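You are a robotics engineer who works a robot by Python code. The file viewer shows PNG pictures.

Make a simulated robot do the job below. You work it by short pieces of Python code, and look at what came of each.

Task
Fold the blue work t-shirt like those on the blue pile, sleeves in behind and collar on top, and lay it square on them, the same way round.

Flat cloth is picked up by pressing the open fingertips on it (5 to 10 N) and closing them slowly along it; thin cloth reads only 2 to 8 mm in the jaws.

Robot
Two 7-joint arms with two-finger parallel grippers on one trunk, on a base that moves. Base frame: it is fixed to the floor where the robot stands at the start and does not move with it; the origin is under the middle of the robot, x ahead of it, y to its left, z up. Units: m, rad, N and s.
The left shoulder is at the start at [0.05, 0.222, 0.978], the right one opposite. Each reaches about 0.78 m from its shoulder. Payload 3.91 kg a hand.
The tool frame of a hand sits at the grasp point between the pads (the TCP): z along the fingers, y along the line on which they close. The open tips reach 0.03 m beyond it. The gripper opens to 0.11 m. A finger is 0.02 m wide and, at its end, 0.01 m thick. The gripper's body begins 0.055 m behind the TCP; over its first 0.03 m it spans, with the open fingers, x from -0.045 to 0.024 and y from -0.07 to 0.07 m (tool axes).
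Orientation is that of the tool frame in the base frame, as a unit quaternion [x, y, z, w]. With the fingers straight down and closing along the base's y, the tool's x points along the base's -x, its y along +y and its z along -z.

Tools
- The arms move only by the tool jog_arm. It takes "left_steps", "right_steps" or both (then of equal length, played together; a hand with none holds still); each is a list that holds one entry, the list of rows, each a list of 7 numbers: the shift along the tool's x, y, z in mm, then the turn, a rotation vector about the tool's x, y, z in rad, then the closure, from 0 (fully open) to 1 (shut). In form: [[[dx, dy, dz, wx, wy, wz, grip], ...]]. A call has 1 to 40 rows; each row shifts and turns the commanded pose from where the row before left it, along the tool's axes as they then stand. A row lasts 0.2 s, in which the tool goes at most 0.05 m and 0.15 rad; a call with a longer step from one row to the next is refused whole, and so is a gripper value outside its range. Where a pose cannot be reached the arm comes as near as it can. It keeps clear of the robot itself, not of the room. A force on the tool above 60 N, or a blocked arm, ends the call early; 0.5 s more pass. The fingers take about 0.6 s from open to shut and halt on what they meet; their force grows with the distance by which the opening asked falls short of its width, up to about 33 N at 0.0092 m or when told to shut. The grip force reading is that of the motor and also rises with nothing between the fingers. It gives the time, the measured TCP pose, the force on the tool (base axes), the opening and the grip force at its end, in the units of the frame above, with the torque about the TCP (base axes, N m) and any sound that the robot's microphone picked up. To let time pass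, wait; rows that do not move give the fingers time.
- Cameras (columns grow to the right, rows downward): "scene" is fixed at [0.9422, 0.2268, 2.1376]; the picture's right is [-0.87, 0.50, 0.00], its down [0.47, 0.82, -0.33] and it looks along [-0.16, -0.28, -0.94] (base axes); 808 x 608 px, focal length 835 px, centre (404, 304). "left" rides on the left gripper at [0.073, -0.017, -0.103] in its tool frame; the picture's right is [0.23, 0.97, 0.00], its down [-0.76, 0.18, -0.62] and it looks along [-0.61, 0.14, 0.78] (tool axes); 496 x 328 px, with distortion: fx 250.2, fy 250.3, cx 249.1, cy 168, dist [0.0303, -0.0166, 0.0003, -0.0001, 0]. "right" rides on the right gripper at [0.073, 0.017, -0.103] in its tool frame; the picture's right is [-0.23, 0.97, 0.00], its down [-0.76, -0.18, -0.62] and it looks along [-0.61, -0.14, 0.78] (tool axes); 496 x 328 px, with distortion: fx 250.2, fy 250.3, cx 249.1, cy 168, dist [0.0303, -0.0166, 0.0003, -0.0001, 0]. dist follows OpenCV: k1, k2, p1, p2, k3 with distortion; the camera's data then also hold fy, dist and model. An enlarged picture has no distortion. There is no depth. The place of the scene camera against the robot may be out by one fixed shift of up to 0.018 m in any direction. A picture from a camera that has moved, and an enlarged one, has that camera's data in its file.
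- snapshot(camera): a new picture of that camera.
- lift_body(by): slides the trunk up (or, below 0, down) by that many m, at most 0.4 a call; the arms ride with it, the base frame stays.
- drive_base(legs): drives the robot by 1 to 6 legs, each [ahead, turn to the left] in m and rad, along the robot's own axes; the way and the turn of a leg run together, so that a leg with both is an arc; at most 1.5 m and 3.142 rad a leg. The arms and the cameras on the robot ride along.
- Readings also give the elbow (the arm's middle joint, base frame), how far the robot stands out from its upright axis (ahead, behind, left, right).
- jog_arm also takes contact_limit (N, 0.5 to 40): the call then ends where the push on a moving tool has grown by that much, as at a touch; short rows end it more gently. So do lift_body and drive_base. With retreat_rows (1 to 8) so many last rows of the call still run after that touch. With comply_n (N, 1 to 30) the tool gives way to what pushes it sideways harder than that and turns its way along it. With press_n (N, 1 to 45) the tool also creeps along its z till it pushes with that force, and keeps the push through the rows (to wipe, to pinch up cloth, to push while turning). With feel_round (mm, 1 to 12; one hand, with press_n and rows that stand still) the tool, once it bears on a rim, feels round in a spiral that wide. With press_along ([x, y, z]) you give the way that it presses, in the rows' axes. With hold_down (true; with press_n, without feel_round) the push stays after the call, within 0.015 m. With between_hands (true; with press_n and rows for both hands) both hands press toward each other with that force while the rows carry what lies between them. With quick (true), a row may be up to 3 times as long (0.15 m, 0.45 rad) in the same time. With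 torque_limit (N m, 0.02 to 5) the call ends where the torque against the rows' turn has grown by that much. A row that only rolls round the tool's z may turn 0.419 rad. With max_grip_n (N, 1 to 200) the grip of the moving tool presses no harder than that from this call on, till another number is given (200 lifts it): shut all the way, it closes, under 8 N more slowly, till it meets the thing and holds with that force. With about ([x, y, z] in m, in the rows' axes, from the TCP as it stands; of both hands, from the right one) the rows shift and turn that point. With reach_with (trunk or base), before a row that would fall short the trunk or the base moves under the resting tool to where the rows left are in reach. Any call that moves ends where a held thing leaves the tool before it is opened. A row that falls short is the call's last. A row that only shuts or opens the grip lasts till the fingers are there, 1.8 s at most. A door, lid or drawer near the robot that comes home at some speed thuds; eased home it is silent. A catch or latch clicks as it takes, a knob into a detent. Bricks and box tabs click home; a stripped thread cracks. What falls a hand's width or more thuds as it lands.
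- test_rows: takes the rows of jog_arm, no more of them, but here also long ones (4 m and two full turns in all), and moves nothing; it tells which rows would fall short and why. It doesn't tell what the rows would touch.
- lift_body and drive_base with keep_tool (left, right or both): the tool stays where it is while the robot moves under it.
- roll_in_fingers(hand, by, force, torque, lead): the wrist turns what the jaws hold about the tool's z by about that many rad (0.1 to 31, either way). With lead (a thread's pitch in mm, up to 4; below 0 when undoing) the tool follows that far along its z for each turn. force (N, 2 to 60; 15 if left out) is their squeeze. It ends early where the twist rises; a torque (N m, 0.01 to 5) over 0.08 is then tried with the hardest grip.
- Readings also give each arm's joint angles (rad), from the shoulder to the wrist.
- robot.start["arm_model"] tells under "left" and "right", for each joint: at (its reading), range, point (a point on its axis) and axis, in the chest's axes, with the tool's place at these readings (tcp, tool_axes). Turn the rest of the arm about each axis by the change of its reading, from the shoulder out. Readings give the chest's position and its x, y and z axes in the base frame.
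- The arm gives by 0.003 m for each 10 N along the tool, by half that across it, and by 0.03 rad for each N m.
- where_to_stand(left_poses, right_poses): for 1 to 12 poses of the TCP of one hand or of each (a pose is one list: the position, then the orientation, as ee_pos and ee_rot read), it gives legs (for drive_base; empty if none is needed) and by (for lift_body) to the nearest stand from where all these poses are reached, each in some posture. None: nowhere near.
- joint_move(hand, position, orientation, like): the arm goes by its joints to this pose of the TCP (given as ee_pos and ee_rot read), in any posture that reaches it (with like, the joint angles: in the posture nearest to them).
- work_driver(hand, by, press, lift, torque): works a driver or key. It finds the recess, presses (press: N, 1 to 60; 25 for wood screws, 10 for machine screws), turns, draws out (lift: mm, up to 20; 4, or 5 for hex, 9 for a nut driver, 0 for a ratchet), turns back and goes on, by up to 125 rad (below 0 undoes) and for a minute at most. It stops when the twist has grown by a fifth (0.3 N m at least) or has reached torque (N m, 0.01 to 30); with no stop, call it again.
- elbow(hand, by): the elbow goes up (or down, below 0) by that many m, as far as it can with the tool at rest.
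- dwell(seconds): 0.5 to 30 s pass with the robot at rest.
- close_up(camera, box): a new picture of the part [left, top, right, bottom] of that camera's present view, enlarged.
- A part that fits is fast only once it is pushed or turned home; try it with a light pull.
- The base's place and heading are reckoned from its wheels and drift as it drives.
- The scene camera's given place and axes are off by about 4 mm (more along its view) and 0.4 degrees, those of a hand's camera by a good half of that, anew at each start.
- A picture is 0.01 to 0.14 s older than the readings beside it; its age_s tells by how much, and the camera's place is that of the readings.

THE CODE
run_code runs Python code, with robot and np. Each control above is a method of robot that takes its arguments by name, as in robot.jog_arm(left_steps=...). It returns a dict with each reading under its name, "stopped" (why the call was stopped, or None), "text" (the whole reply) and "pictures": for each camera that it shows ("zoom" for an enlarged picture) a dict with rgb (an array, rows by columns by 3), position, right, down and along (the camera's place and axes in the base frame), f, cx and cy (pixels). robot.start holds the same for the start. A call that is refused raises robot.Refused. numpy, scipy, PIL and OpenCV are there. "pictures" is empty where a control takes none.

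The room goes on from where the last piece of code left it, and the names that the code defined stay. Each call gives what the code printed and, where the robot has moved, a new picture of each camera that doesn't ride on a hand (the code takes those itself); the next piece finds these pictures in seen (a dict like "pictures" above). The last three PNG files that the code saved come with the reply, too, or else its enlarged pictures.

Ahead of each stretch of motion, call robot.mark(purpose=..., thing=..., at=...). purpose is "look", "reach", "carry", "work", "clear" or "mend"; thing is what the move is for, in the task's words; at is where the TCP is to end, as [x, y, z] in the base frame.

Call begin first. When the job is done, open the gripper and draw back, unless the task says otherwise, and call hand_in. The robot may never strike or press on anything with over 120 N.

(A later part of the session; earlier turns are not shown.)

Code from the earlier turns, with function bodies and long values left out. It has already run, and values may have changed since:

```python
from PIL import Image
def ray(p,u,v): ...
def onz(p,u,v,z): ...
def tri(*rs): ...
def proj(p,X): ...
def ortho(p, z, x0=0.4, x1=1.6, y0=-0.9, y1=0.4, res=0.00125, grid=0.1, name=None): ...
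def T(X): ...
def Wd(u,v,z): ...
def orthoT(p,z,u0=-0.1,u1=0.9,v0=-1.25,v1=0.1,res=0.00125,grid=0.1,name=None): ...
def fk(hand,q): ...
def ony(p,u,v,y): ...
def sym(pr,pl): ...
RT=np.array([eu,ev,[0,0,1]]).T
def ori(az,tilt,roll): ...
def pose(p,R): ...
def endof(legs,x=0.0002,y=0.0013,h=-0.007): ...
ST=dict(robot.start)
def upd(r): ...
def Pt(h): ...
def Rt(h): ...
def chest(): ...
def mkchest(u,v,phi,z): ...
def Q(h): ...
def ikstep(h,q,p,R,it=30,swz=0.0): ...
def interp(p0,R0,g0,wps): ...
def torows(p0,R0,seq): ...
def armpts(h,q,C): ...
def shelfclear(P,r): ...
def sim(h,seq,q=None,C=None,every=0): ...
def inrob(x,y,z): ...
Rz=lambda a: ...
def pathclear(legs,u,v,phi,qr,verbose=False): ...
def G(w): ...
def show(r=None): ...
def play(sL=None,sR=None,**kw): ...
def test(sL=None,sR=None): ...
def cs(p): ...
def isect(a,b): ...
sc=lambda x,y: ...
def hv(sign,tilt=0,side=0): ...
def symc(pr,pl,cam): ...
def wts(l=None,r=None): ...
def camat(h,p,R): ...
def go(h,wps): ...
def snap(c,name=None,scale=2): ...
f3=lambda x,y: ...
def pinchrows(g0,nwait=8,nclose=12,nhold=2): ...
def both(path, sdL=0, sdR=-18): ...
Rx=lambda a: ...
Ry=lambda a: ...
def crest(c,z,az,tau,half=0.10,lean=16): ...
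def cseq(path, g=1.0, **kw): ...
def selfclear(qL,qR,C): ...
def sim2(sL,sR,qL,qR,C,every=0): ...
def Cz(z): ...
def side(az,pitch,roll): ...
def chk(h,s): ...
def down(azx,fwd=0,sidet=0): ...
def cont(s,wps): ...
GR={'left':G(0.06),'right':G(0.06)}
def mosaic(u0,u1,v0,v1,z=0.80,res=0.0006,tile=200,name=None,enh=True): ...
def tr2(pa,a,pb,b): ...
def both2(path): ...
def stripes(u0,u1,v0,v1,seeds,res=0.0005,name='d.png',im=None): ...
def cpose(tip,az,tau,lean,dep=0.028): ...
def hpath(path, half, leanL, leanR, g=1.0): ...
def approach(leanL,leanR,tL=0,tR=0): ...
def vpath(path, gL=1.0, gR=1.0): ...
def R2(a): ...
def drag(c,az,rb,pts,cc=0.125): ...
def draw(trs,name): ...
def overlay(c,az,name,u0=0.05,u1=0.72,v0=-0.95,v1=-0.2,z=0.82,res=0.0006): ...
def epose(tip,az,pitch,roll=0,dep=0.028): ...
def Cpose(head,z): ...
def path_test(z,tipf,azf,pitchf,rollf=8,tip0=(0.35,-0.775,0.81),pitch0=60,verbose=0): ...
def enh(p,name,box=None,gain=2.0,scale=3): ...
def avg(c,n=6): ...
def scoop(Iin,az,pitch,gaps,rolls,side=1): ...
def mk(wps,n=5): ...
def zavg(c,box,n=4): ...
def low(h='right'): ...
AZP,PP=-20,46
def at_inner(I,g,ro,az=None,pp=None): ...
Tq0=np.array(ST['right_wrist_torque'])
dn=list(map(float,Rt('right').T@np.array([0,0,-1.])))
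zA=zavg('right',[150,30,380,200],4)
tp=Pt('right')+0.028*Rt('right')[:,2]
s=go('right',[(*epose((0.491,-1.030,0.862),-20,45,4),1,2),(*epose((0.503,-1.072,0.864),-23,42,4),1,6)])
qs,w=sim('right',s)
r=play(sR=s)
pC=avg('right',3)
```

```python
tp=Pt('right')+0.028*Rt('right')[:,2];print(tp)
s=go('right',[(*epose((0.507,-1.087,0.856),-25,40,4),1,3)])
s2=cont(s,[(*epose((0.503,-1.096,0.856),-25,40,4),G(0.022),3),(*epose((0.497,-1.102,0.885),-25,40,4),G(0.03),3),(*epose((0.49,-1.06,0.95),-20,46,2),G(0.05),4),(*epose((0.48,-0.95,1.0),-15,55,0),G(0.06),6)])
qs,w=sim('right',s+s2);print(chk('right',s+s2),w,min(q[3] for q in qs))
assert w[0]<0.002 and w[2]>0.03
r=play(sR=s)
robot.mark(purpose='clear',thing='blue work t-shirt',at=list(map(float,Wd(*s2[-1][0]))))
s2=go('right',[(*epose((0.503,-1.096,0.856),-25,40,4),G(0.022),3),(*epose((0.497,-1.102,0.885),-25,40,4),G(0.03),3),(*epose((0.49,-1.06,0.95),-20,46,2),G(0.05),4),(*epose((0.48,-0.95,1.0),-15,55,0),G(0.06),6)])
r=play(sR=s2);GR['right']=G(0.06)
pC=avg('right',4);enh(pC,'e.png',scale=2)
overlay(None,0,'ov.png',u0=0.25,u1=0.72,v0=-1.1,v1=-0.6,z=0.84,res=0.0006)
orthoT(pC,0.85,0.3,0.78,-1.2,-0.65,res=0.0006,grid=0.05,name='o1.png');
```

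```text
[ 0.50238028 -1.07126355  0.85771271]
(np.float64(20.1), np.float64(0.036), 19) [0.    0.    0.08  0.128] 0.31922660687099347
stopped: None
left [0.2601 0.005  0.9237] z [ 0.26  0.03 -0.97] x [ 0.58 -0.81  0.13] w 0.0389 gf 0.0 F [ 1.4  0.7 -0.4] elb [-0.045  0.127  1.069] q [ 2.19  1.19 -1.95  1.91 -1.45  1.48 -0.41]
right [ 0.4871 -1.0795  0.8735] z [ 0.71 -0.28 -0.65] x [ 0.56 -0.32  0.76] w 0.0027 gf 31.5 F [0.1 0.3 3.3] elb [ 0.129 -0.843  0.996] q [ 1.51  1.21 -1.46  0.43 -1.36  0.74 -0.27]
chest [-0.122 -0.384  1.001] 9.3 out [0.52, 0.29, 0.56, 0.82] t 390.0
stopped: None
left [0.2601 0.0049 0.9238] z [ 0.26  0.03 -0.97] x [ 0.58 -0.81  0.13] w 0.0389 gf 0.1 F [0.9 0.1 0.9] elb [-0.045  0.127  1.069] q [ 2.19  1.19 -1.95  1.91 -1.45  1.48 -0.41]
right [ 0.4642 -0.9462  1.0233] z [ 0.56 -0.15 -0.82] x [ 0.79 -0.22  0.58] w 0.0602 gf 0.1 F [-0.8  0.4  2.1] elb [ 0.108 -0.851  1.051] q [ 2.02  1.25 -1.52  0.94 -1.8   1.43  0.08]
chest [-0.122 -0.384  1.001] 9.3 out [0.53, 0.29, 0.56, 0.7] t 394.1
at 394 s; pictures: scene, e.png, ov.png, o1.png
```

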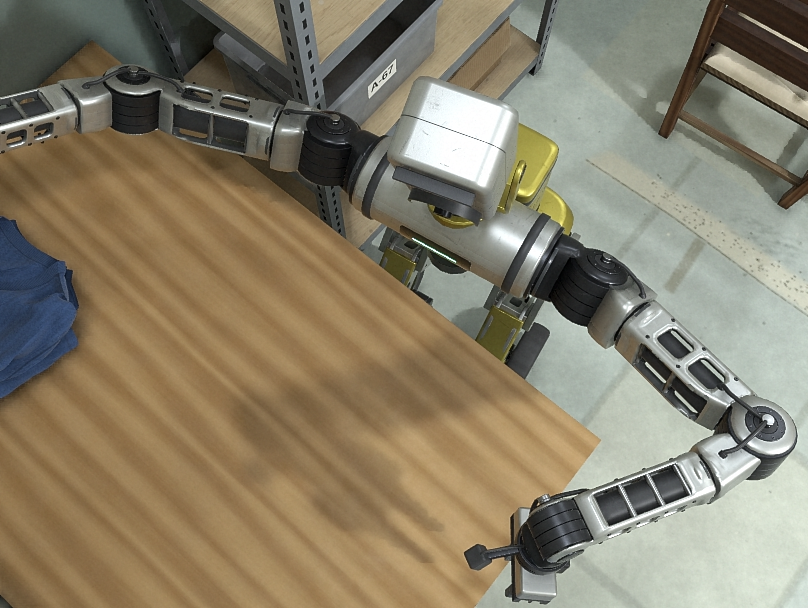

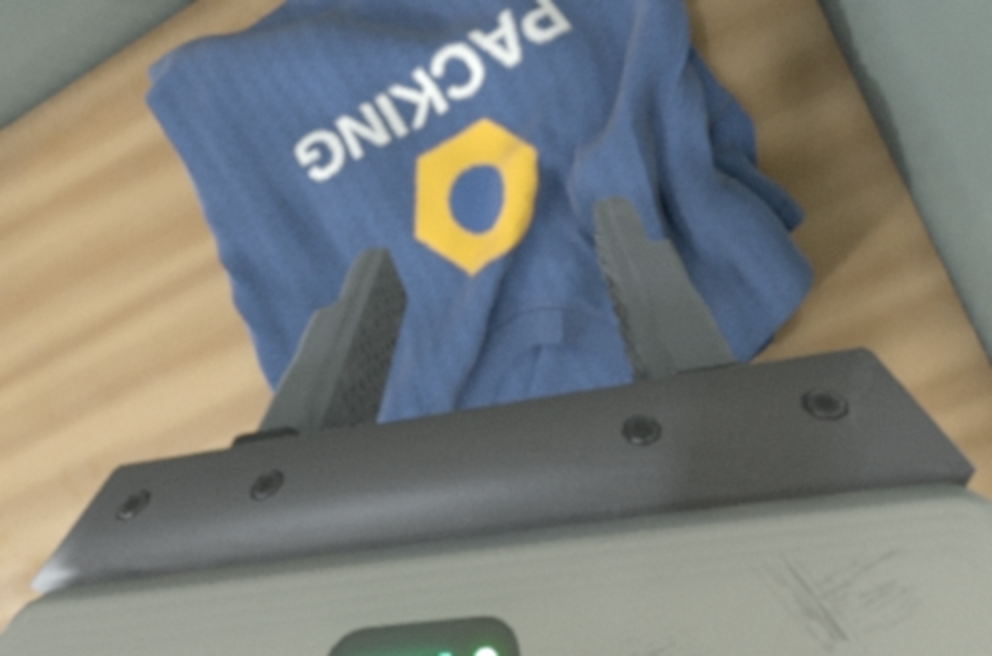

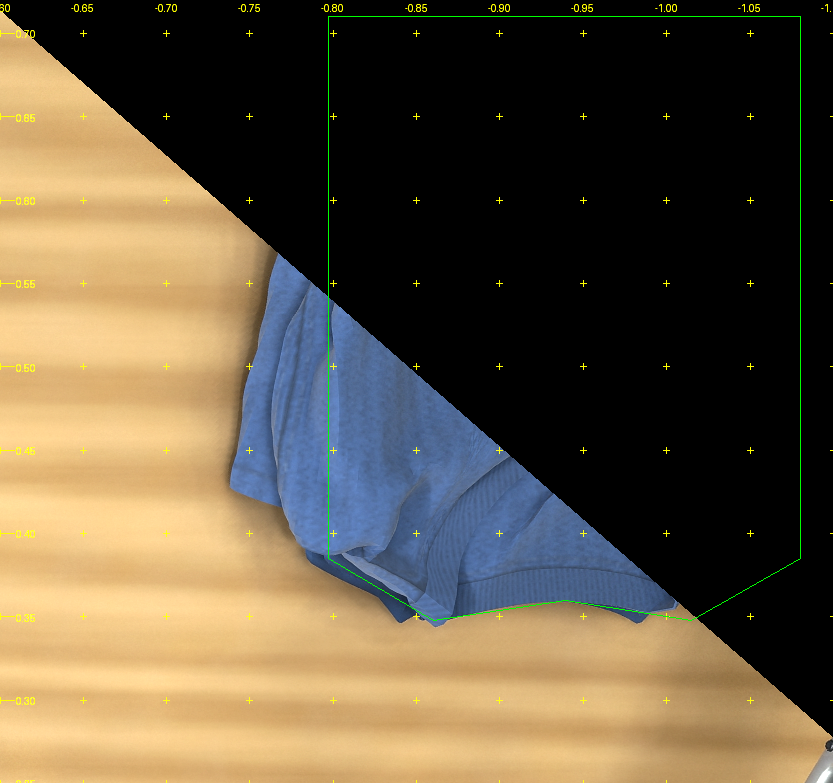

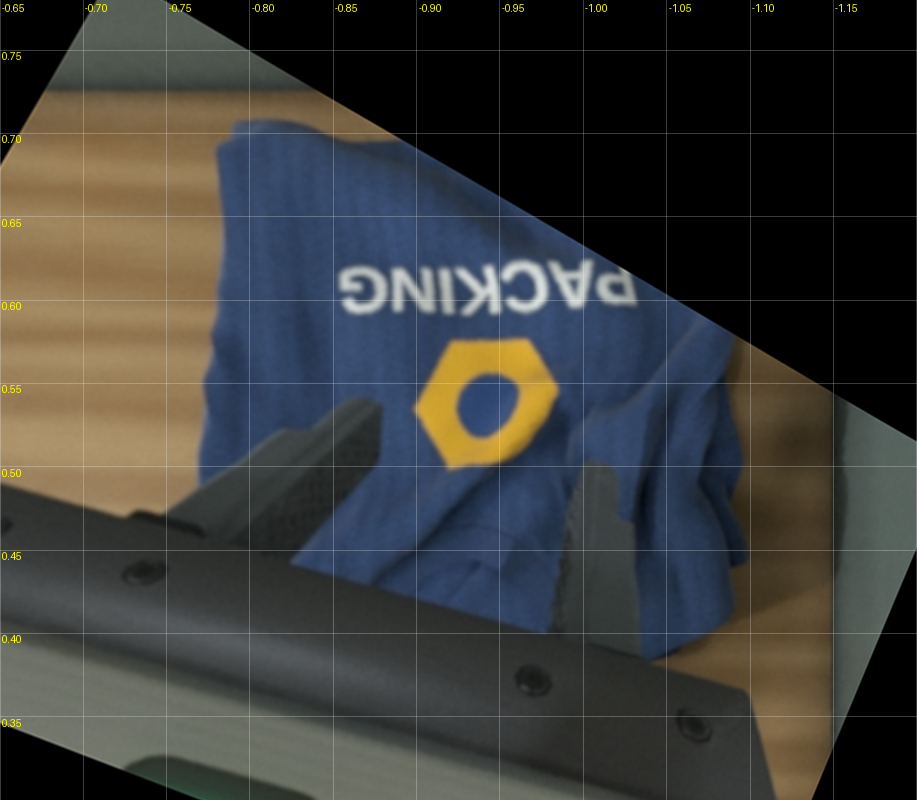

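```python
def at_low(L,az,pp,ro=0):
    """closed fingers: pose with the tip's lowest edge at L"""
    _,R=epose((0,0,0),az,pp,ro)
    return np.array(L,float)+0.01*R[:,0]-0.03*R[:,2],R
for az,pp in [(-70,33),(-60,33),(-75,36),(-65,36)]:
    s=go('right',[(*epose((0.47,-0.80,0.97),-42,45,0),G(0.03),7),(*at_low((0.462,-0.705,0.875),az,pp),1,8)])
    qs,w=sim('right',s);print(az,pp,chk('right',s),w,qs[-1].round(2))
    s2=cont(s,[(*at_low((0.465,-0.752,0.826),az,pp),1,4),(*at_low((0.468,-0.79,0.845),az,pp),1,4),(*at_low((0.475,-0.87,0.845),az,pp),1,6)])
    q2,w=sim('right',s2,qs[-1]);print('    ',w,q2[3].round(2),q2[-1].round(2))
```

```text
-70 33 (np.float64(23.3), np.float64(0.071), 15) [0.    0.    0.078 0.136] [ 1.79  0.78 -1.88  1.58 -2.28  1.95  2.04]
     [0.    0.    0.085 0.104] [ 1.71  0.88 -1.93  1.57 -2.35  1.81  2.05] [ 1.78  1.08 -1.96  1.46 -2.43  1.59  1.82]
-60 33 (np.float64(23.3), np.float64(0.071), 15) [0.    0.    0.078 0.136] [ 1.72  0.89 -1.76  1.72 -2.41  1.9   1.91]
     [0.    0.    0.084 0.104] [ 1.64  0.99 -1.82  1.71 -2.49  1.75  1.93] [ 1.7   1.21 -1.83  1.58 -2.53  1.5   1.69]
-75 36 (np.float64(23.3), np.float64(0.075), 15) [0.    0.    0.078 0.136] [ 1.78  0.75 -1.85  1.49 -2.21  1.97  2.06]
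     [0.    0.    0.085 0.113] [ 1.7   0.85 -1.9   1.48 -2.28  1.84  2.06] [ 1.77  1.04 -1.93  1.36 -2.35  1.63  1.82]
-65 36 (np.float64(23.3), np.float64(0.071), 15) [0.    0.    0.078 0.136] [ 1.72  0.85 -1.74  1.64 -2.33  1.93  1.94]
     [0.    0.    0.085 0.113] [ 1.64  0.95 -1.79  1.63 -2.41  1.78  1.94] [ 1.7   1.16 -1.8   1.5  -2.45  1.56  1.7 ]
at 394 s; pictures: none, as the robot has not moved
```

```python
AZT,PT=-63,34
s=go('right',[(*epose((0.47,-0.80,0.965),-40,45,0),G(0.03),7),(*at_low((0.458,-0.715,0.872),AZT,PT),G(0.004),7)])
qs,w=sim('right',s);print(chk('right',s),w,qs[-1].round(2))
assert w[0]<0.002 and w[2]>0.03
robot.mark(purpose='reach',thing='blue work t-shirt',at=list(map(float,Wd(*s[-1][0]))))
r=play(sR=s);GR['right']=G(0.004)
pD=avg('right',4);enh(pD,'e.png',scale=2)
zD=zavg('right',[110,0,400,200],4);enh(zD,'z1.png',scale=2)
zS=cs(robot.close_up(camera='scene',box=[0,270,180,405])['pictures']['zoom']);enh(zS,'z2.png',scale=1)
```

```text
(np.float64(23.4), np.float64(0.066), 14) [0.    0.    0.077 0.136] [ 1.71  0.9  -1.76  1.7  -2.39  1.92  1.93]
stopped: None
left [0.2601 0.0049 0.9237] z [ 0.26  0.03 -0.97] x [ 0.58 -0.81  0.13] w 0.0389 gf 0.1 F [1.3 0.3 1. ] elb [-0.045  0.127  1.069] q [ 2.19  1.19 -1.95  1.91 -1.45  1.48 -0.41]
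right [ 0.4486 -0.6974  0.8969] z [ 0.38 -0.74 -0.56] x [ 0.25 -0.5   0.83] w 0.0044 gf 0.0 F [0.2 0.3 3.5] elb [ 0.195 -0.779  1.037] q [ 1.78  0.89 -1.84  1.71 -2.34  1.88  1.96]
chest [-0.122 -0.384  1.001] 9.3 out [0.56, 0.29, 0.56, 0.51] t 397.4
at 397 s; pictures: scene, e.png, z1.png, z2.png
```

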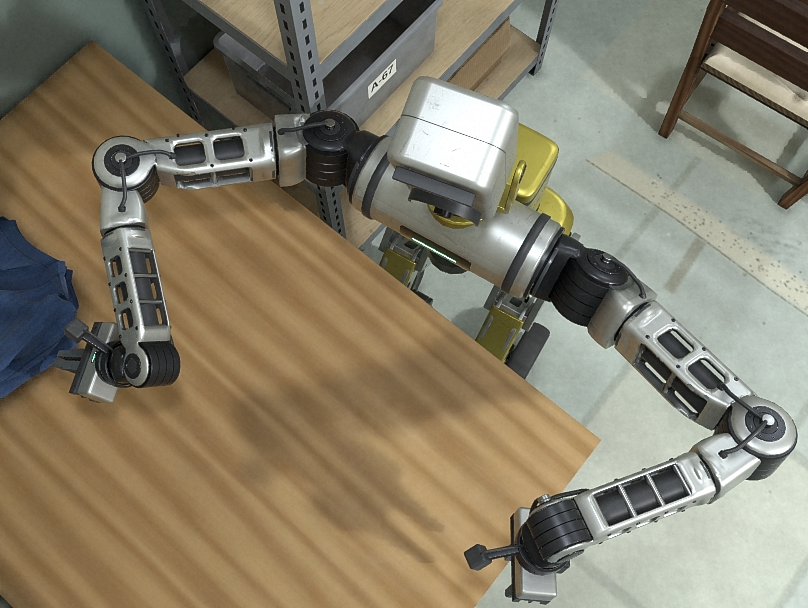

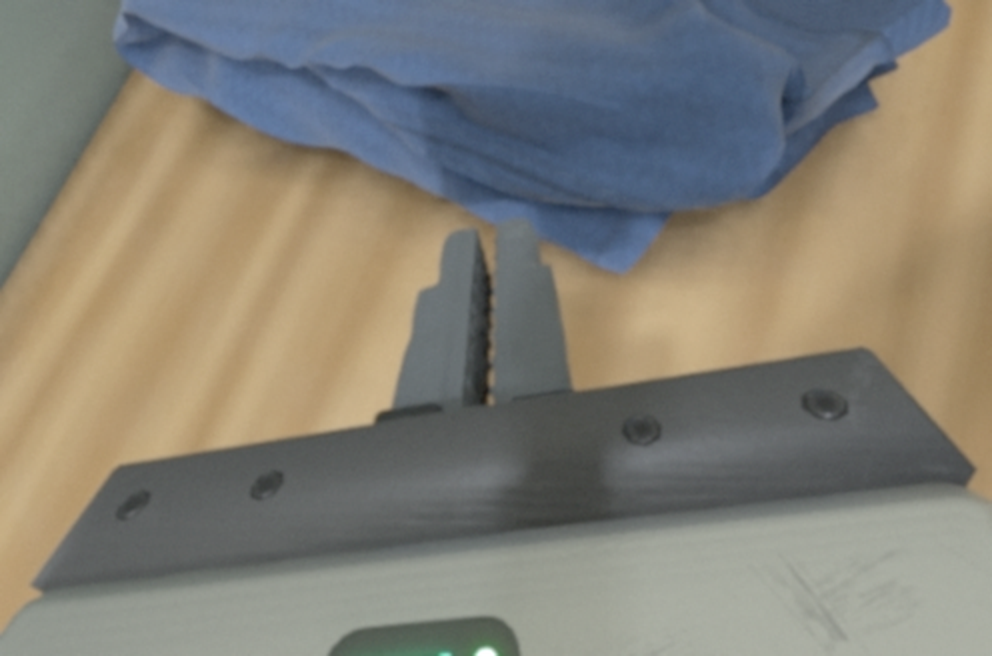

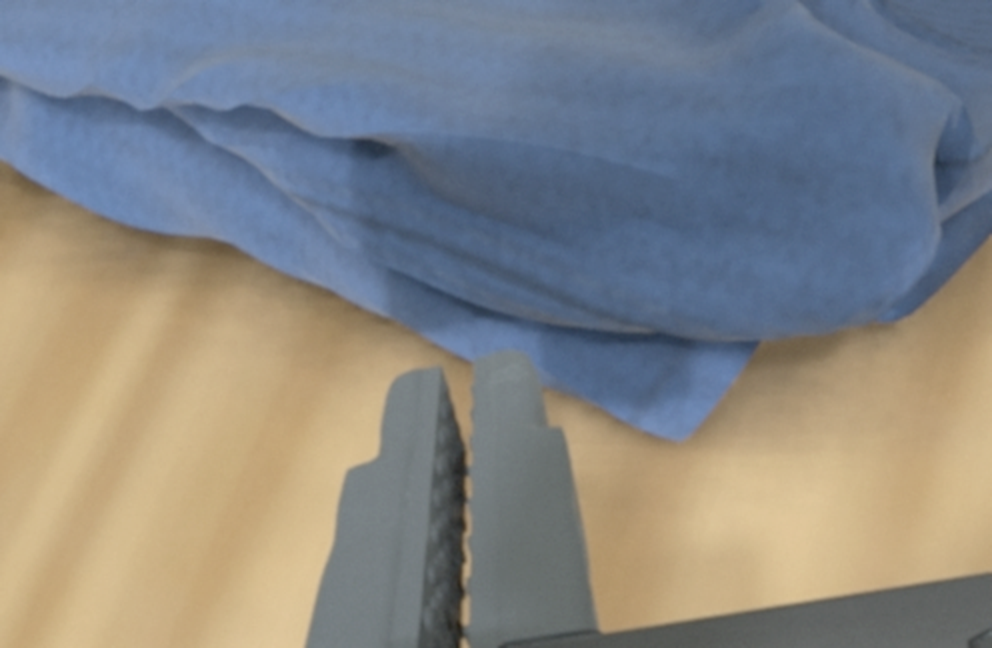

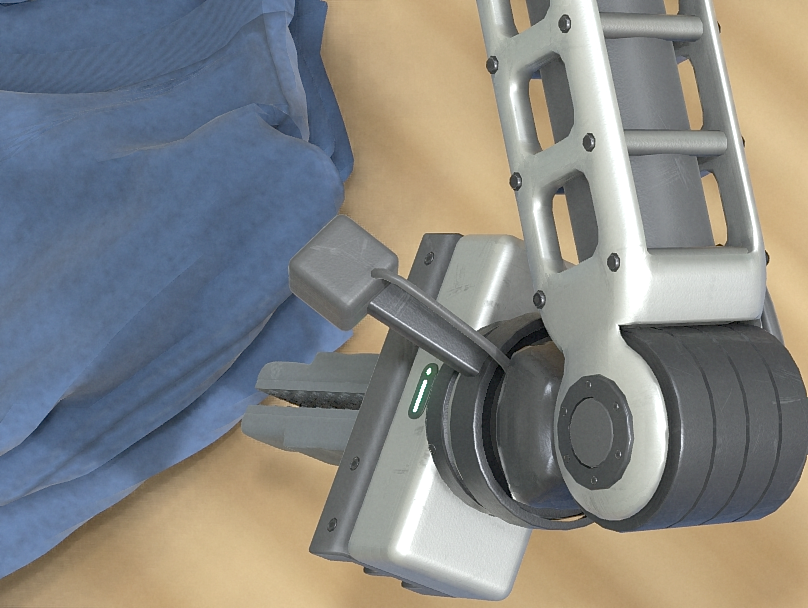

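```python
s=go('right',[(*at_low((0.441,-0.748,0.848),-66,34),None,3),(*at_low((0.443,-0.757,0.822),-67,34),None,3),(*at_low((0.447,-0.772,0.832),-68,34),None,3),(*at_low((0.45,-0.787,0.848),-69,35),None,3),(*at_low((0.452,-0.802,0.849),-70,36),None,2)])
qs,w=sim('right',s);print(chk('right',s),w,max(q[5] for q in qs))
assert w[0]<0.002 and w[2]>0.03
robot.mark(purpose='work',thing='blue work t-shirt',at=list(map(float,Wd(*at_low((0.46,-0.865,0.845),-70,38)[0]))))
r=play(sR=s)
print(low())
pD=avg('right',4);enh(pD,'e.png',scale=2)
zS=cs(robot.close_up(camera='scene',box=[0,270,180,405])['pictures']['zoom']);enh(zS,'z2.png',scale=1)
```

```text
(np.float64(14.5), np.float64(0.019), 14) [0.    0.    0.085 0.103] 1.8801774252971468
stopped: None
left [0.2602 0.0048 0.9238] z [ 0.26  0.03 -0.97] x [ 0.58 -0.81  0.13] w 0.0389 gf 0.1 F [ 1.6 -0.4  1.1] elb [-0.045  0.127  1.069] q [ 2.19  1.19 -1.95  1.91 -1.45  1.48 -0.41]
right [ 0.4455 -0.7849  0.8747] z [ 0.27 -0.76 -0.59] x [ 0.21 -0.56  0.8 ] w 0.0044 gf 0.0 F [-1.3  0.4  2.2] elb [ 0.165 -0.813  1.023] q [ 1.74  1.05 -1.84  1.62 -2.37  1.79  1.89]
chest [-0.122 -0.384  1.001] 9.3 out [0.54, 0.29, 0.56, 0.54] t 400.4
[array([ 0.4536, -0.8013,  0.8488]), array([ 0.4401, -0.8062,  0.8489])]
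at 400 s; pictures: scene, e.png, z2.png
```

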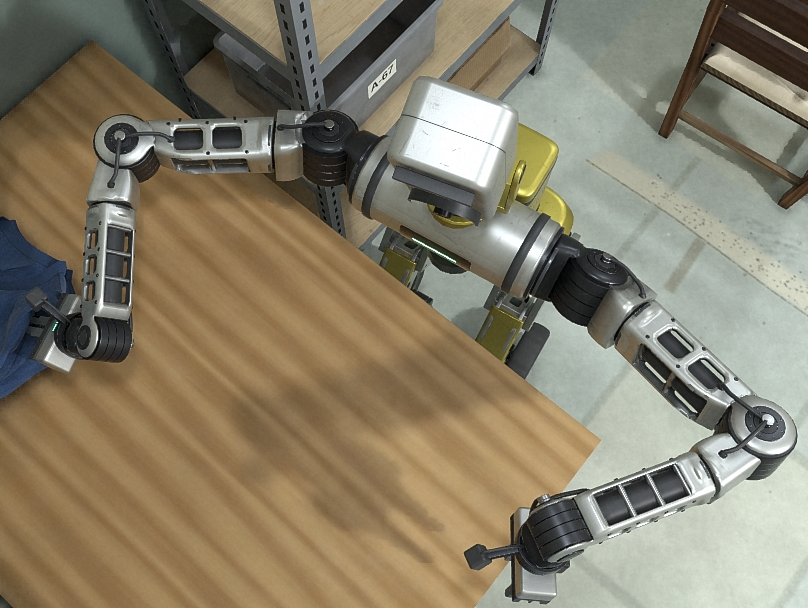

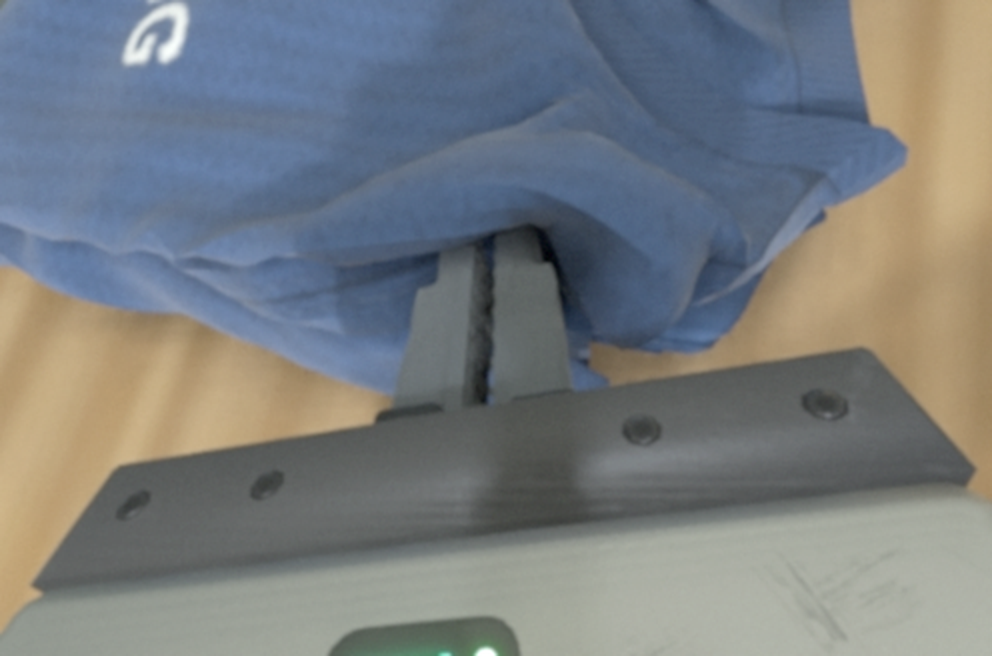

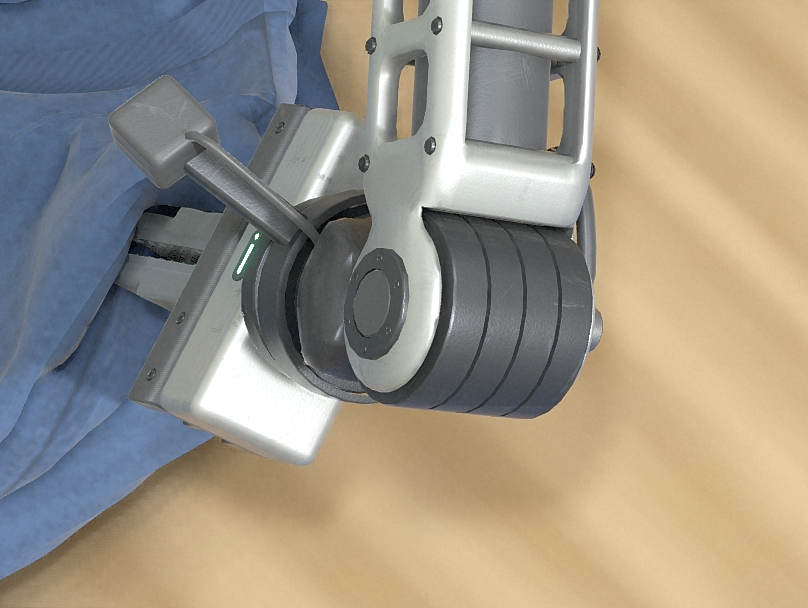

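```python
dn=list(map(float,Rt('right').T@np.array([0,0,-1.])))
r=upd(robot.jog_arm(right_steps=[[[0,0,0,0,0,0,float(GR['right'])]]*6],press_n=7,press_along=dn));show(r);print(low())
p0=Pt('right')
s=go('right',[(p0+[0.004,-0.035,0],None,None,7)])
r=play(sR=s,press_n=7,press_along=dn);print(low())
pD=avg('right',4);enh(pD,'e.png',scale=2)
zS=cs(robot.close_up(camera='scene',box=[0,270,180,405])['pictures']['zoom']);enh(zS,'z2.png',scale=1)
```

```text
stopped: None
left [0.26   0.005  0.9238] z [ 0.26  0.03 -0.97] x [ 0.58 -0.81  0.13] w 0.0389 gf 0.0 F [ 1.4 -0.3  1.1] elb [-0.045  0.127  1.069] q [ 2.19  1.19 -1.95  1.91 -1.45  1.48 -0.41]
right [ 0.4458 -0.785   0.8689] z [ 0.27 -0.76 -0.59] x [ 0.21 -0.55  0.81] w 0.0044 gf 0.1 F [-0.9 -2.5  5.6] elb [ 0.166 -0.813  1.021] q [ 1.72  1.04 -1.84  1.62 -2.38  1.78  1.9 ]
chest [-0.122 -0.384  1.001] 9.3 out [0.54, 0.29, 0.56, 0.54] t 402.0
[array([ 0.454 , -0.8015,  0.8431]), array([ 0.4405, -0.8065,  0.8432])]
stopped: None
left [0.26   0.005  0.9237] z [ 0.26  0.03 -0.97] x [ 0.58 -0.81  0.13] w 0.0389 gf 0.0 F [ 1.3 -0.4  1.2] elb [-0.045  0.127  1.069] q [ 2.19  1.19 -1.95  1.91 -1.45  1.48 -0.41]
right [ 0.4498 -0.8188  0.8691] z [ 0.27 -0.76 -0.59] x [ 0.21 -0.55  0.81] w 0.0044 gf 0.1 F [-0.8  2.8  4.6] elb [ 0.154 -0.824  1.019] q [ 1.72  1.1  -1.84  1.57 -2.4   1.71  1.83]
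chest [-0.122 -0.384  1.001] 9.3 out [0.54, 0.29, 0.56, 0.55] t 403.8
[array([ 0.4579, -0.8353,  0.8433]), array([ 0.4444, -0.8402,  0.8434])]
at 404 s; pictures: scene, e.png, z2.png
```

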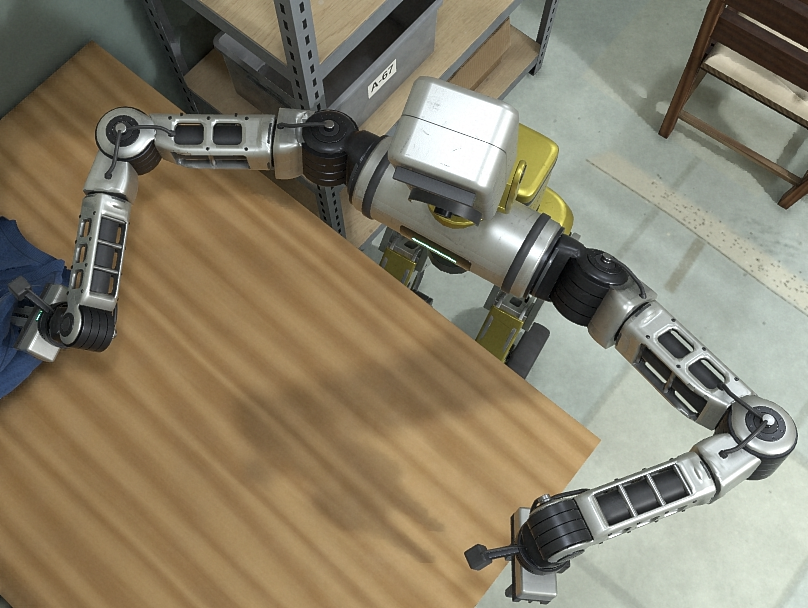

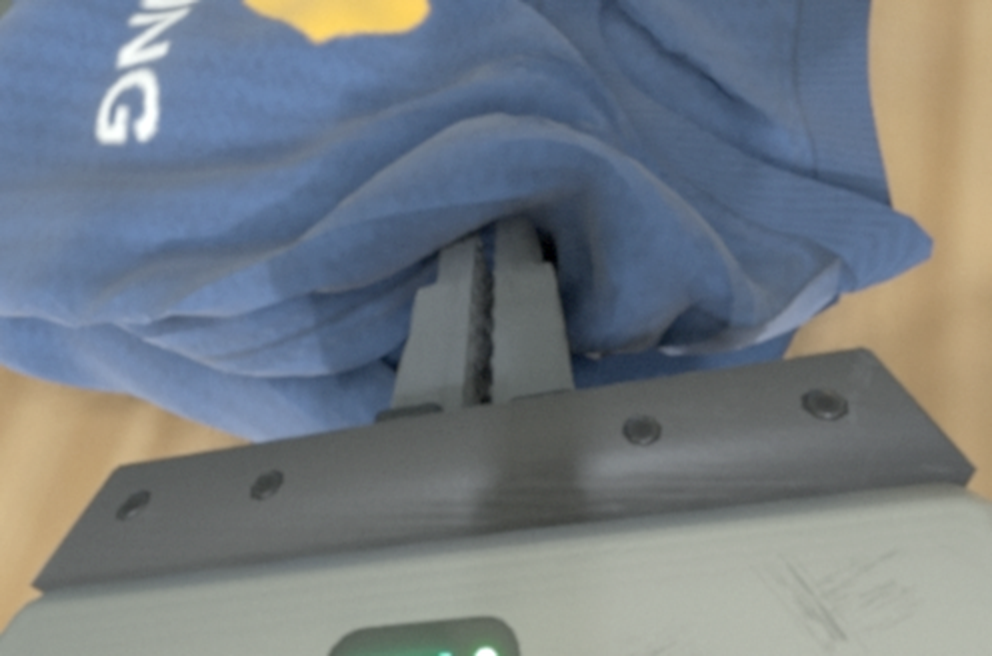

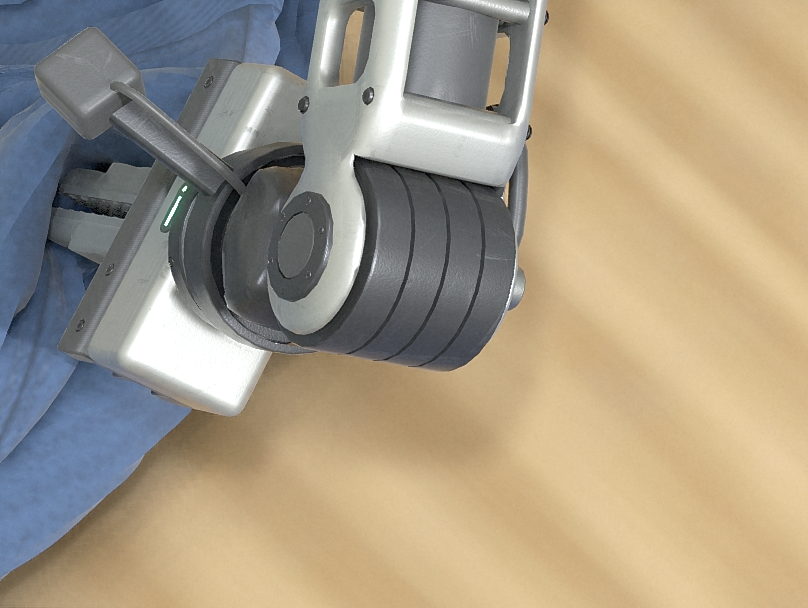

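```python
p0=Pt('right')
s=go('right',[(p0+[0.006,-0.03,0],None,None,6)])
r=play(sR=s,press_n=7,press_along=dn);print(low())
L=np.mean(low(),0)
s=go('right',[(*at_low((0.456,-0.866,0.857),-70,36),None,2),(*at_low((0.445,-0.80,0.875),-68,36),None,5),(*at_low((0.44,-0.755,0.925),-55,42),G(0.03),5)])
qs,w=sim('right',s);print(chk('right',s),w,max(q[5] for q in qs))
assert w[0]<0.002 and w[2]>0.03
robot.mark(purpose='clear',thing='blue work t-shirt',at=list(map(float,Wd(*s[-1][0]))))
r=play(sR=s);GR['right']=G(0.03)
pD=avg('right',4);enh(pD,'e.png',scale=2)
overlay(None,0,'ov.png',u0=0.25,u1=0.72,v0=-1.1,v1=-0.6,z=0.84,res=0.0006)
orthoT(pD,0.84,0.3,0.78,-1.2,-0.65,res=0.0006,grid=0.05,name='o1.png');
```

```text
stopped: None
left [0.2599 0.0052 0.9237] z [ 0.26  0.03 -0.97] x [ 0.58 -0.81  0.13] w 0.0389 gf 0.1 F [ 1.4 -0.3  1.2] elb [-0.045  0.127  1.069] q [ 2.19  1.19 -1.95  1.91 -1.45  1.48 -0.41]
right [ 0.4558 -0.8489  0.8689] z [ 0.27 -0.76 -0.59] x [ 0.21 -0.55  0.81] w 0.0043 gf 0.0 F [-0.3  3.8  6.2] elb [ 0.146 -0.83   1.017] q [ 1.72  1.13 -1.84  1.51 -2.42  1.63  1.77]
chest [-0.122 -0.383  1.001] 9.3 out [0.54, 0.29, 0.56, 0.58] t 405.6
[array([ 0.464 , -0.8654,  0.8431]), array([ 0.4506, -0.8703,  0.8432])]
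(np.float64(13.8), np.float64(0.05), 12) [0.    0.    0.085 0.136] 1.8232033296024026
stopped: None
left [0.2602 0.0048 0.9237] z [ 0.26  0.03 -0.97] x [ 0.58 -0.81  0.13] w 0.0389 gf 0.1 F [1.  0.1 1.2] elb [-0.045  0.127  1.069] q [ 2.19  1.19 -1.95  1.91 -1.45  1.48 -0.41]
right [ 0.4306 -0.7444  0.9513] z [ 0.43 -0.61 -0.67] x [ 0.38 -0.55  0.74] w 0.0298 gf 0.0 F [-1.5  1.   2.2] elb [ 0.144 -0.829  1.04 ] q [ 1.86  1.12 -1.68  1.8  -2.26  1.82  1.64]
chest [-0.122 -0.384  1.001] 9.3 out [0.53, 0.29, 0.56, 0.55] t 408.5
at 408 s; pictures: scene, e.png, ov.png, o1.png
```

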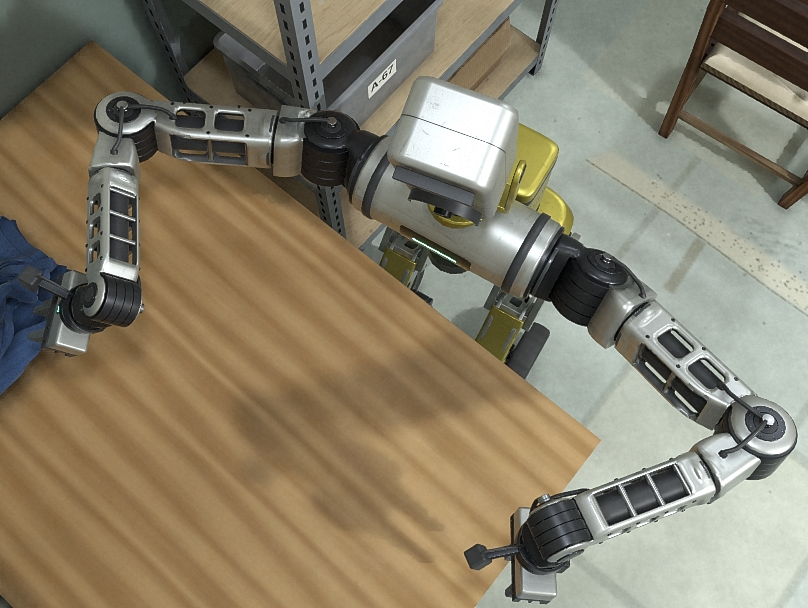

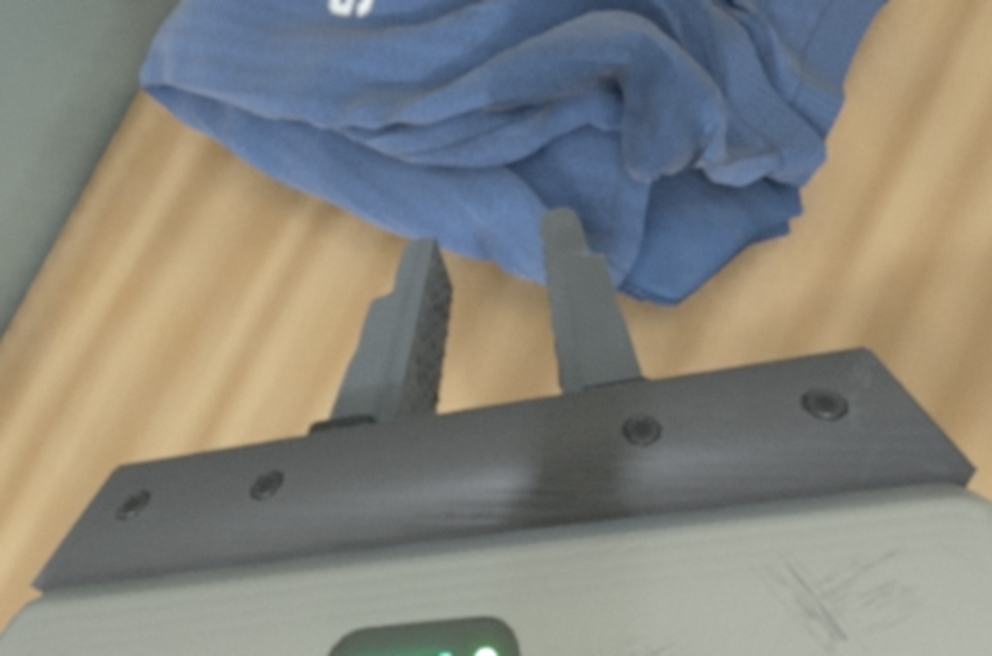

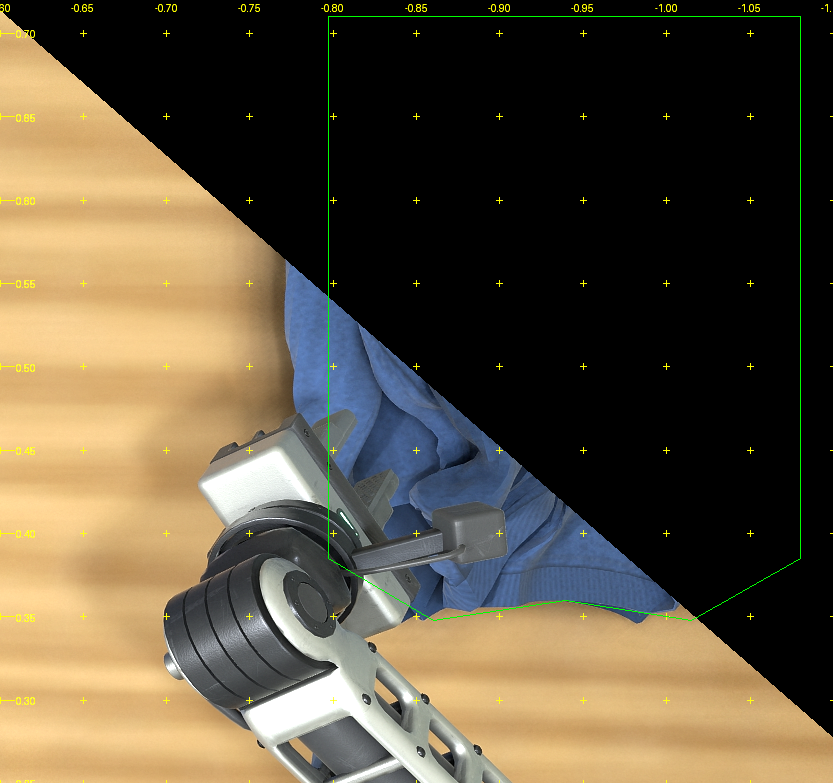

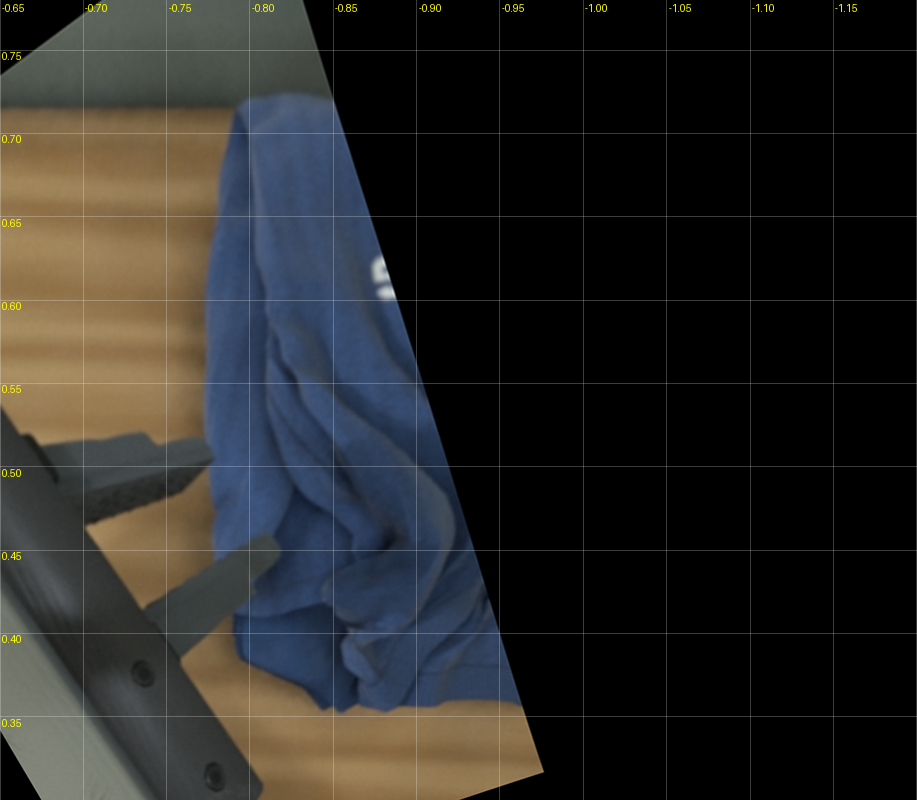

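```python
zD=zavg('right',[220,0,440,146],5);enh(zD,'z1.png',scale=2)
zS=cs(robot.close_up(camera='scene',box=[0,230,135,332])['pictures']['zoom']);enh(zS,'z2.png',scale=1)
orthoT(zD,0.865,0.33,0.56,-0.96,-0.75,res=0.0003,grid=0.01,name='o2.png')
I=Image.open('o2.png');Image.fromarray((255*(np.array(I)/255)**0.6).astype(np.uint8)).save('o2.png')
print(T(np.array(zD['position'])))
```

```text
[ 0.40003953 -0.73193104  1.0745    ]
at 408 s; pictures: z1.png, z2.png, o2.png
```

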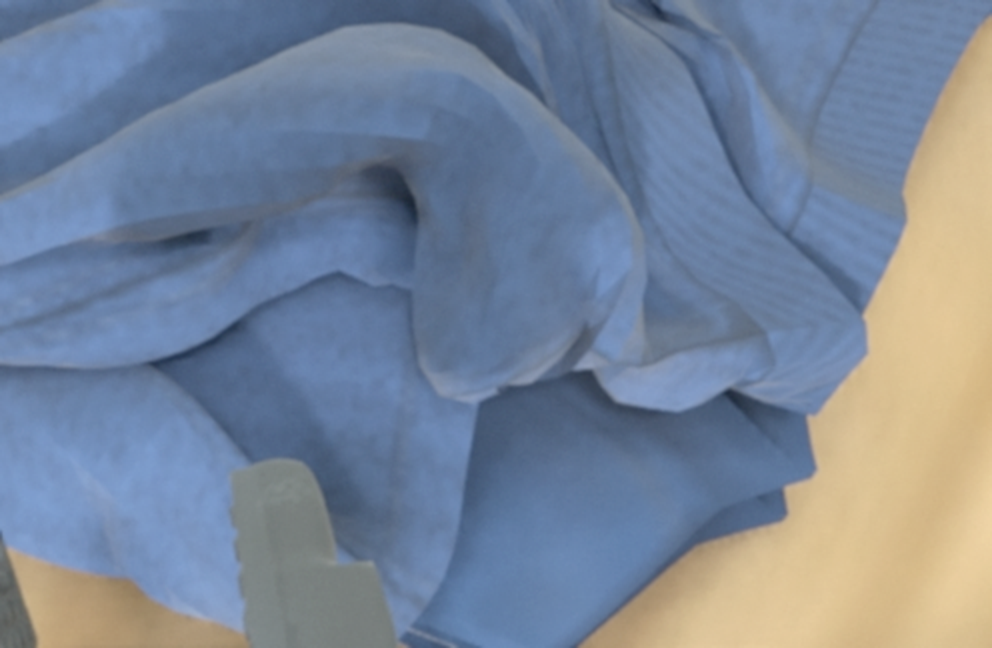

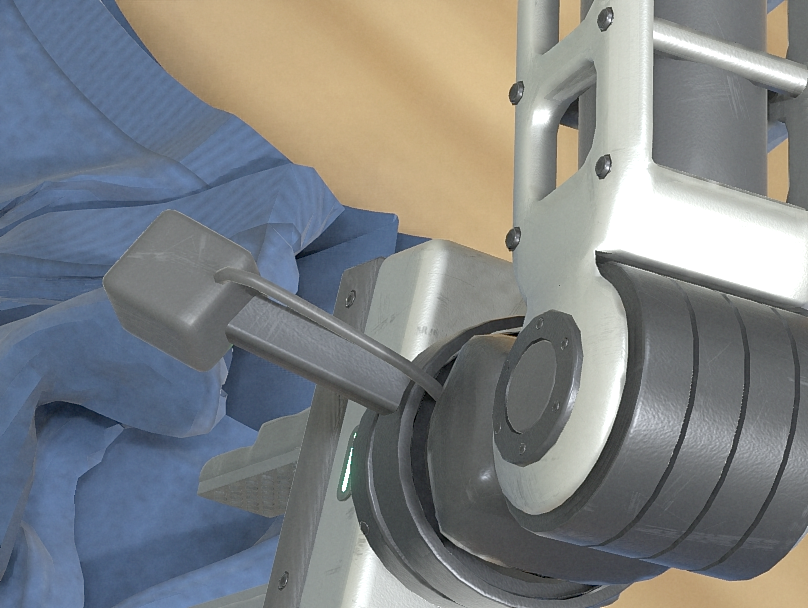

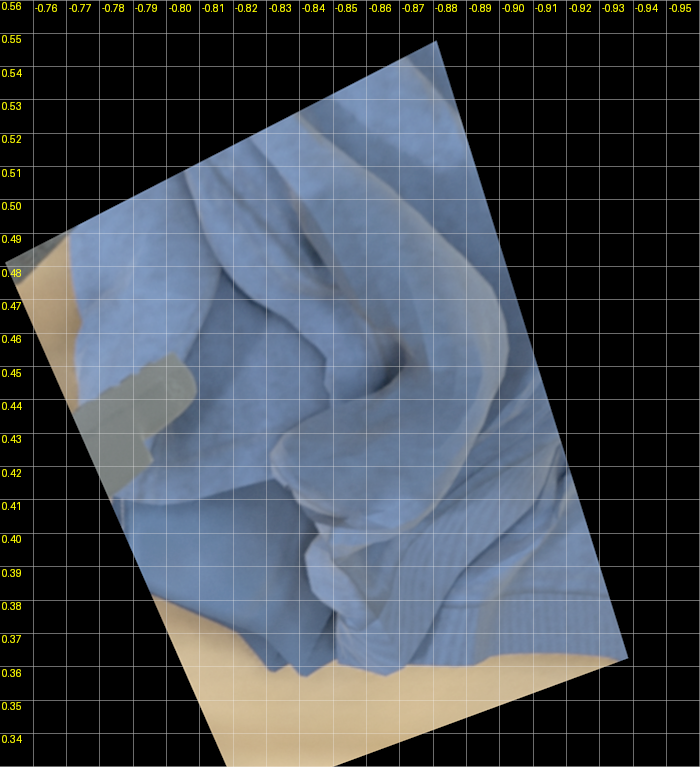

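```python
AZT,PT=-74,44
s=go('right',[(*at_low((0.421,-0.825,0.885),AZT,PT),G(0.05),5),(*at_low((0.423,-0.852,0.851),AZT,PT),None,4)])
qs,w=sim('right',s);print(chk('right',s),w,max(q[5] for q in qs))
assert w[0]<0.002 and w[2]>0.03
robot.mark(purpose='reach',thing='blue work t-shirt',at=list(map(float,Wd(*s[-1][0]))))
r=play(sR=s);GR['right']=G(0.05);print(low())
zD=zavg('right',[130,20,400,200],4);enh(zD,'z1.png',scale=2)
```

```text
(np.float64(15.6), np.float64(0.066), 9) [0.    0.    0.084 0.136] 1.868633334076807
stopped: None
left [0.2601 0.005  0.9237] z [ 0.26  0.03 -0.97] x [ 0.58 -0.81  0.13] w 0.0389 gf 0.0 F [1.4 0.  0.3] elb [-0.045  0.127  1.069] q [ 2.19  1.19 -1.95  1.91 -1.45  1.47 -0.41]
right [ 0.4191 -0.8382  0.8784] z [ 0.2  -0.69 -0.69] x [ 0.19 -0.67  0.72] w 0.0498 gf 0.1 F [-0.6  1.6  1.9] elb [ 0.128 -0.844  1.018] q [ 1.74  1.21 -1.76  1.62 -2.29  1.75  1.79]
chest [-0.122 -0.384  1.001] 9.3 out [0.51, 0.29, 0.56, 0.57] t 410.8
[array([ 0.447 , -0.8455,  0.8503]), array([ 0.3895, -0.8619,  0.8505])]
at 411 s; pictures: scene, z1.png
```

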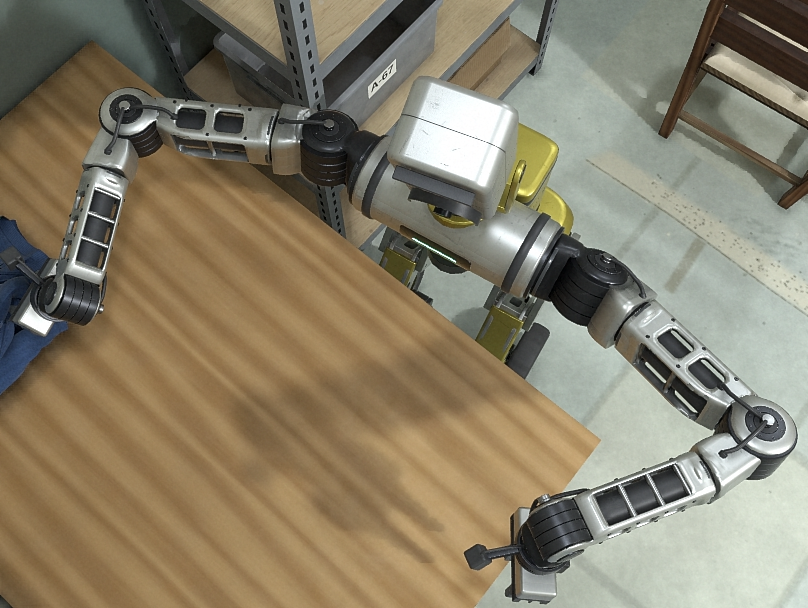

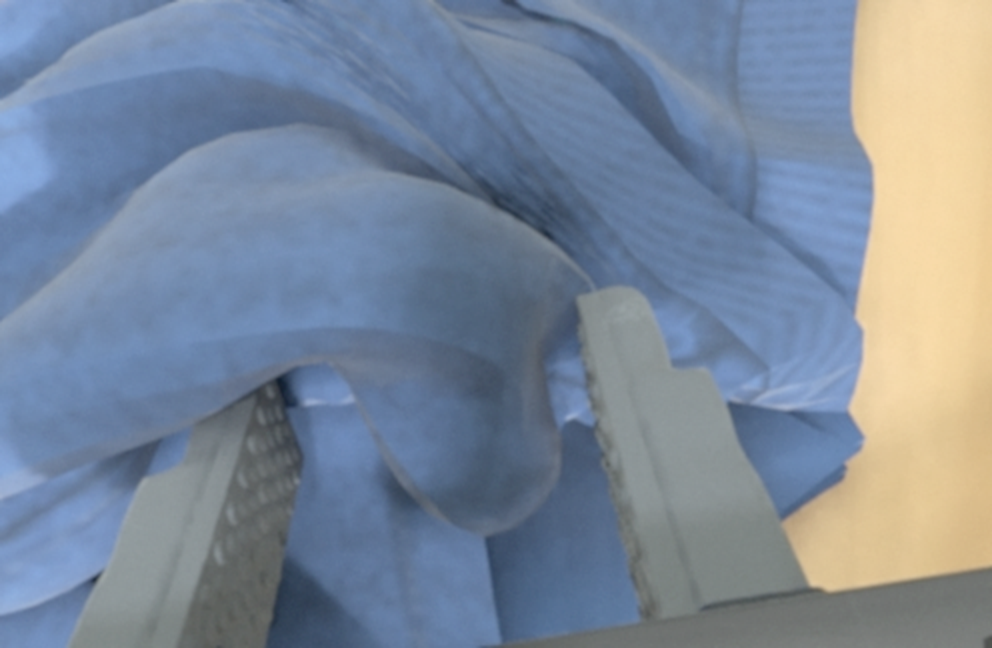

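```python
rows=[[0,1.0,0,0,0,0,float(g)] for g in np.linspace(GR['right'],1,6)[1:]]+[[0,0,0,0,0,0,1.0]]*2
r=upd(robot.jog_arm(right_steps=[rows],max_grip_n=28));show(r);GR['right']=1
L=np.mean(low(),0);print(L)
if ST['right_width']>0.0018:
    s=go('right',[(*at_low((0.412,-0.835,0.862),-72,44),1,3),(*at_low((0.394,-0.795,0.856),-66,44),1,5)])
    qs,w=sim('right',s);print(chk('right',s),w,max(q[5] for q in qs))
    assert w[0]<0.002 and w[2]>0.03
    robot.mark(purpose='work',thing='blue work t-shirt',at=list(map(float,Wd(*s[-1][0]))))
    r=play(sR=s)
pD=avg('right',4);enh(pD,'e.png',scale=2)
overlay(None,0,'ov.png',u0=0.25,u1=0.72,v0=-1.1,v1=-0.6,z=0.84,res=0.0006);
```

```text
stopped: None
left [0.2602 0.0048 0.9237] z [ 0.26  0.03 -0.97] x [ 0.58 -0.81  0.13] w 0.0389 gf 0.1 F [ 1.4 -0.1  0.2] elb [-0.045  0.127  1.069] q [ 2.19  1.19 -1.95  1.91 -1.45  1.47 -0.41]
right [ 0.4142 -0.8391  0.8785] z [ 0.2  -0.69 -0.69] x [ 0.2  -0.67  0.72] w 0.0049 gf 25.8 F [0.2 1.7 2.3] elb [ 0.124 -0.846  1.018] q [ 1.74  1.23 -1.76  1.64 -2.29  1.76  1.79]
chest [-0.122 -0.384  1.001] 9.3 out [0.51, 0.29, 0.56, 0.56] t 412.3
[ 0.41335 -0.85455  0.8505 ]
(np.float64(8.9), np.float64(0.021), 8) [0.    0.    0.082 0.136] 1.8325504540686373
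stopped: None
left [0.2602 0.0048 0.9238] z [ 0.26  0.03 -0.97] x [ 0.58 -0.81  0.13] w 0.0389 gf 0.1 F [ 1.2 -0.1  0.4] elb [-0.045  0.127  1.069] q [ 2.19  1.19 -1.95  1.91 -1.45  1.47 -0.41]
right [ 0.3877 -0.7814  0.884 ] z [ 0.29 -0.66 -0.69] x [ 0.28 -0.63  0.72] w 0.0049 gf 26.2 F [ 0.3 -1.9  3.1] elb [ 0.119 -0.849  1.017] q [ 1.74  1.25 -1.72  1.89 -2.28  1.84  1.85]
chest [-0.122 -0.384  1.001] 9.3 out [0.49, 0.29, 0.56, 0.56] t 414.4
at 415 s; pictures: scene, e.png, ov.png
```

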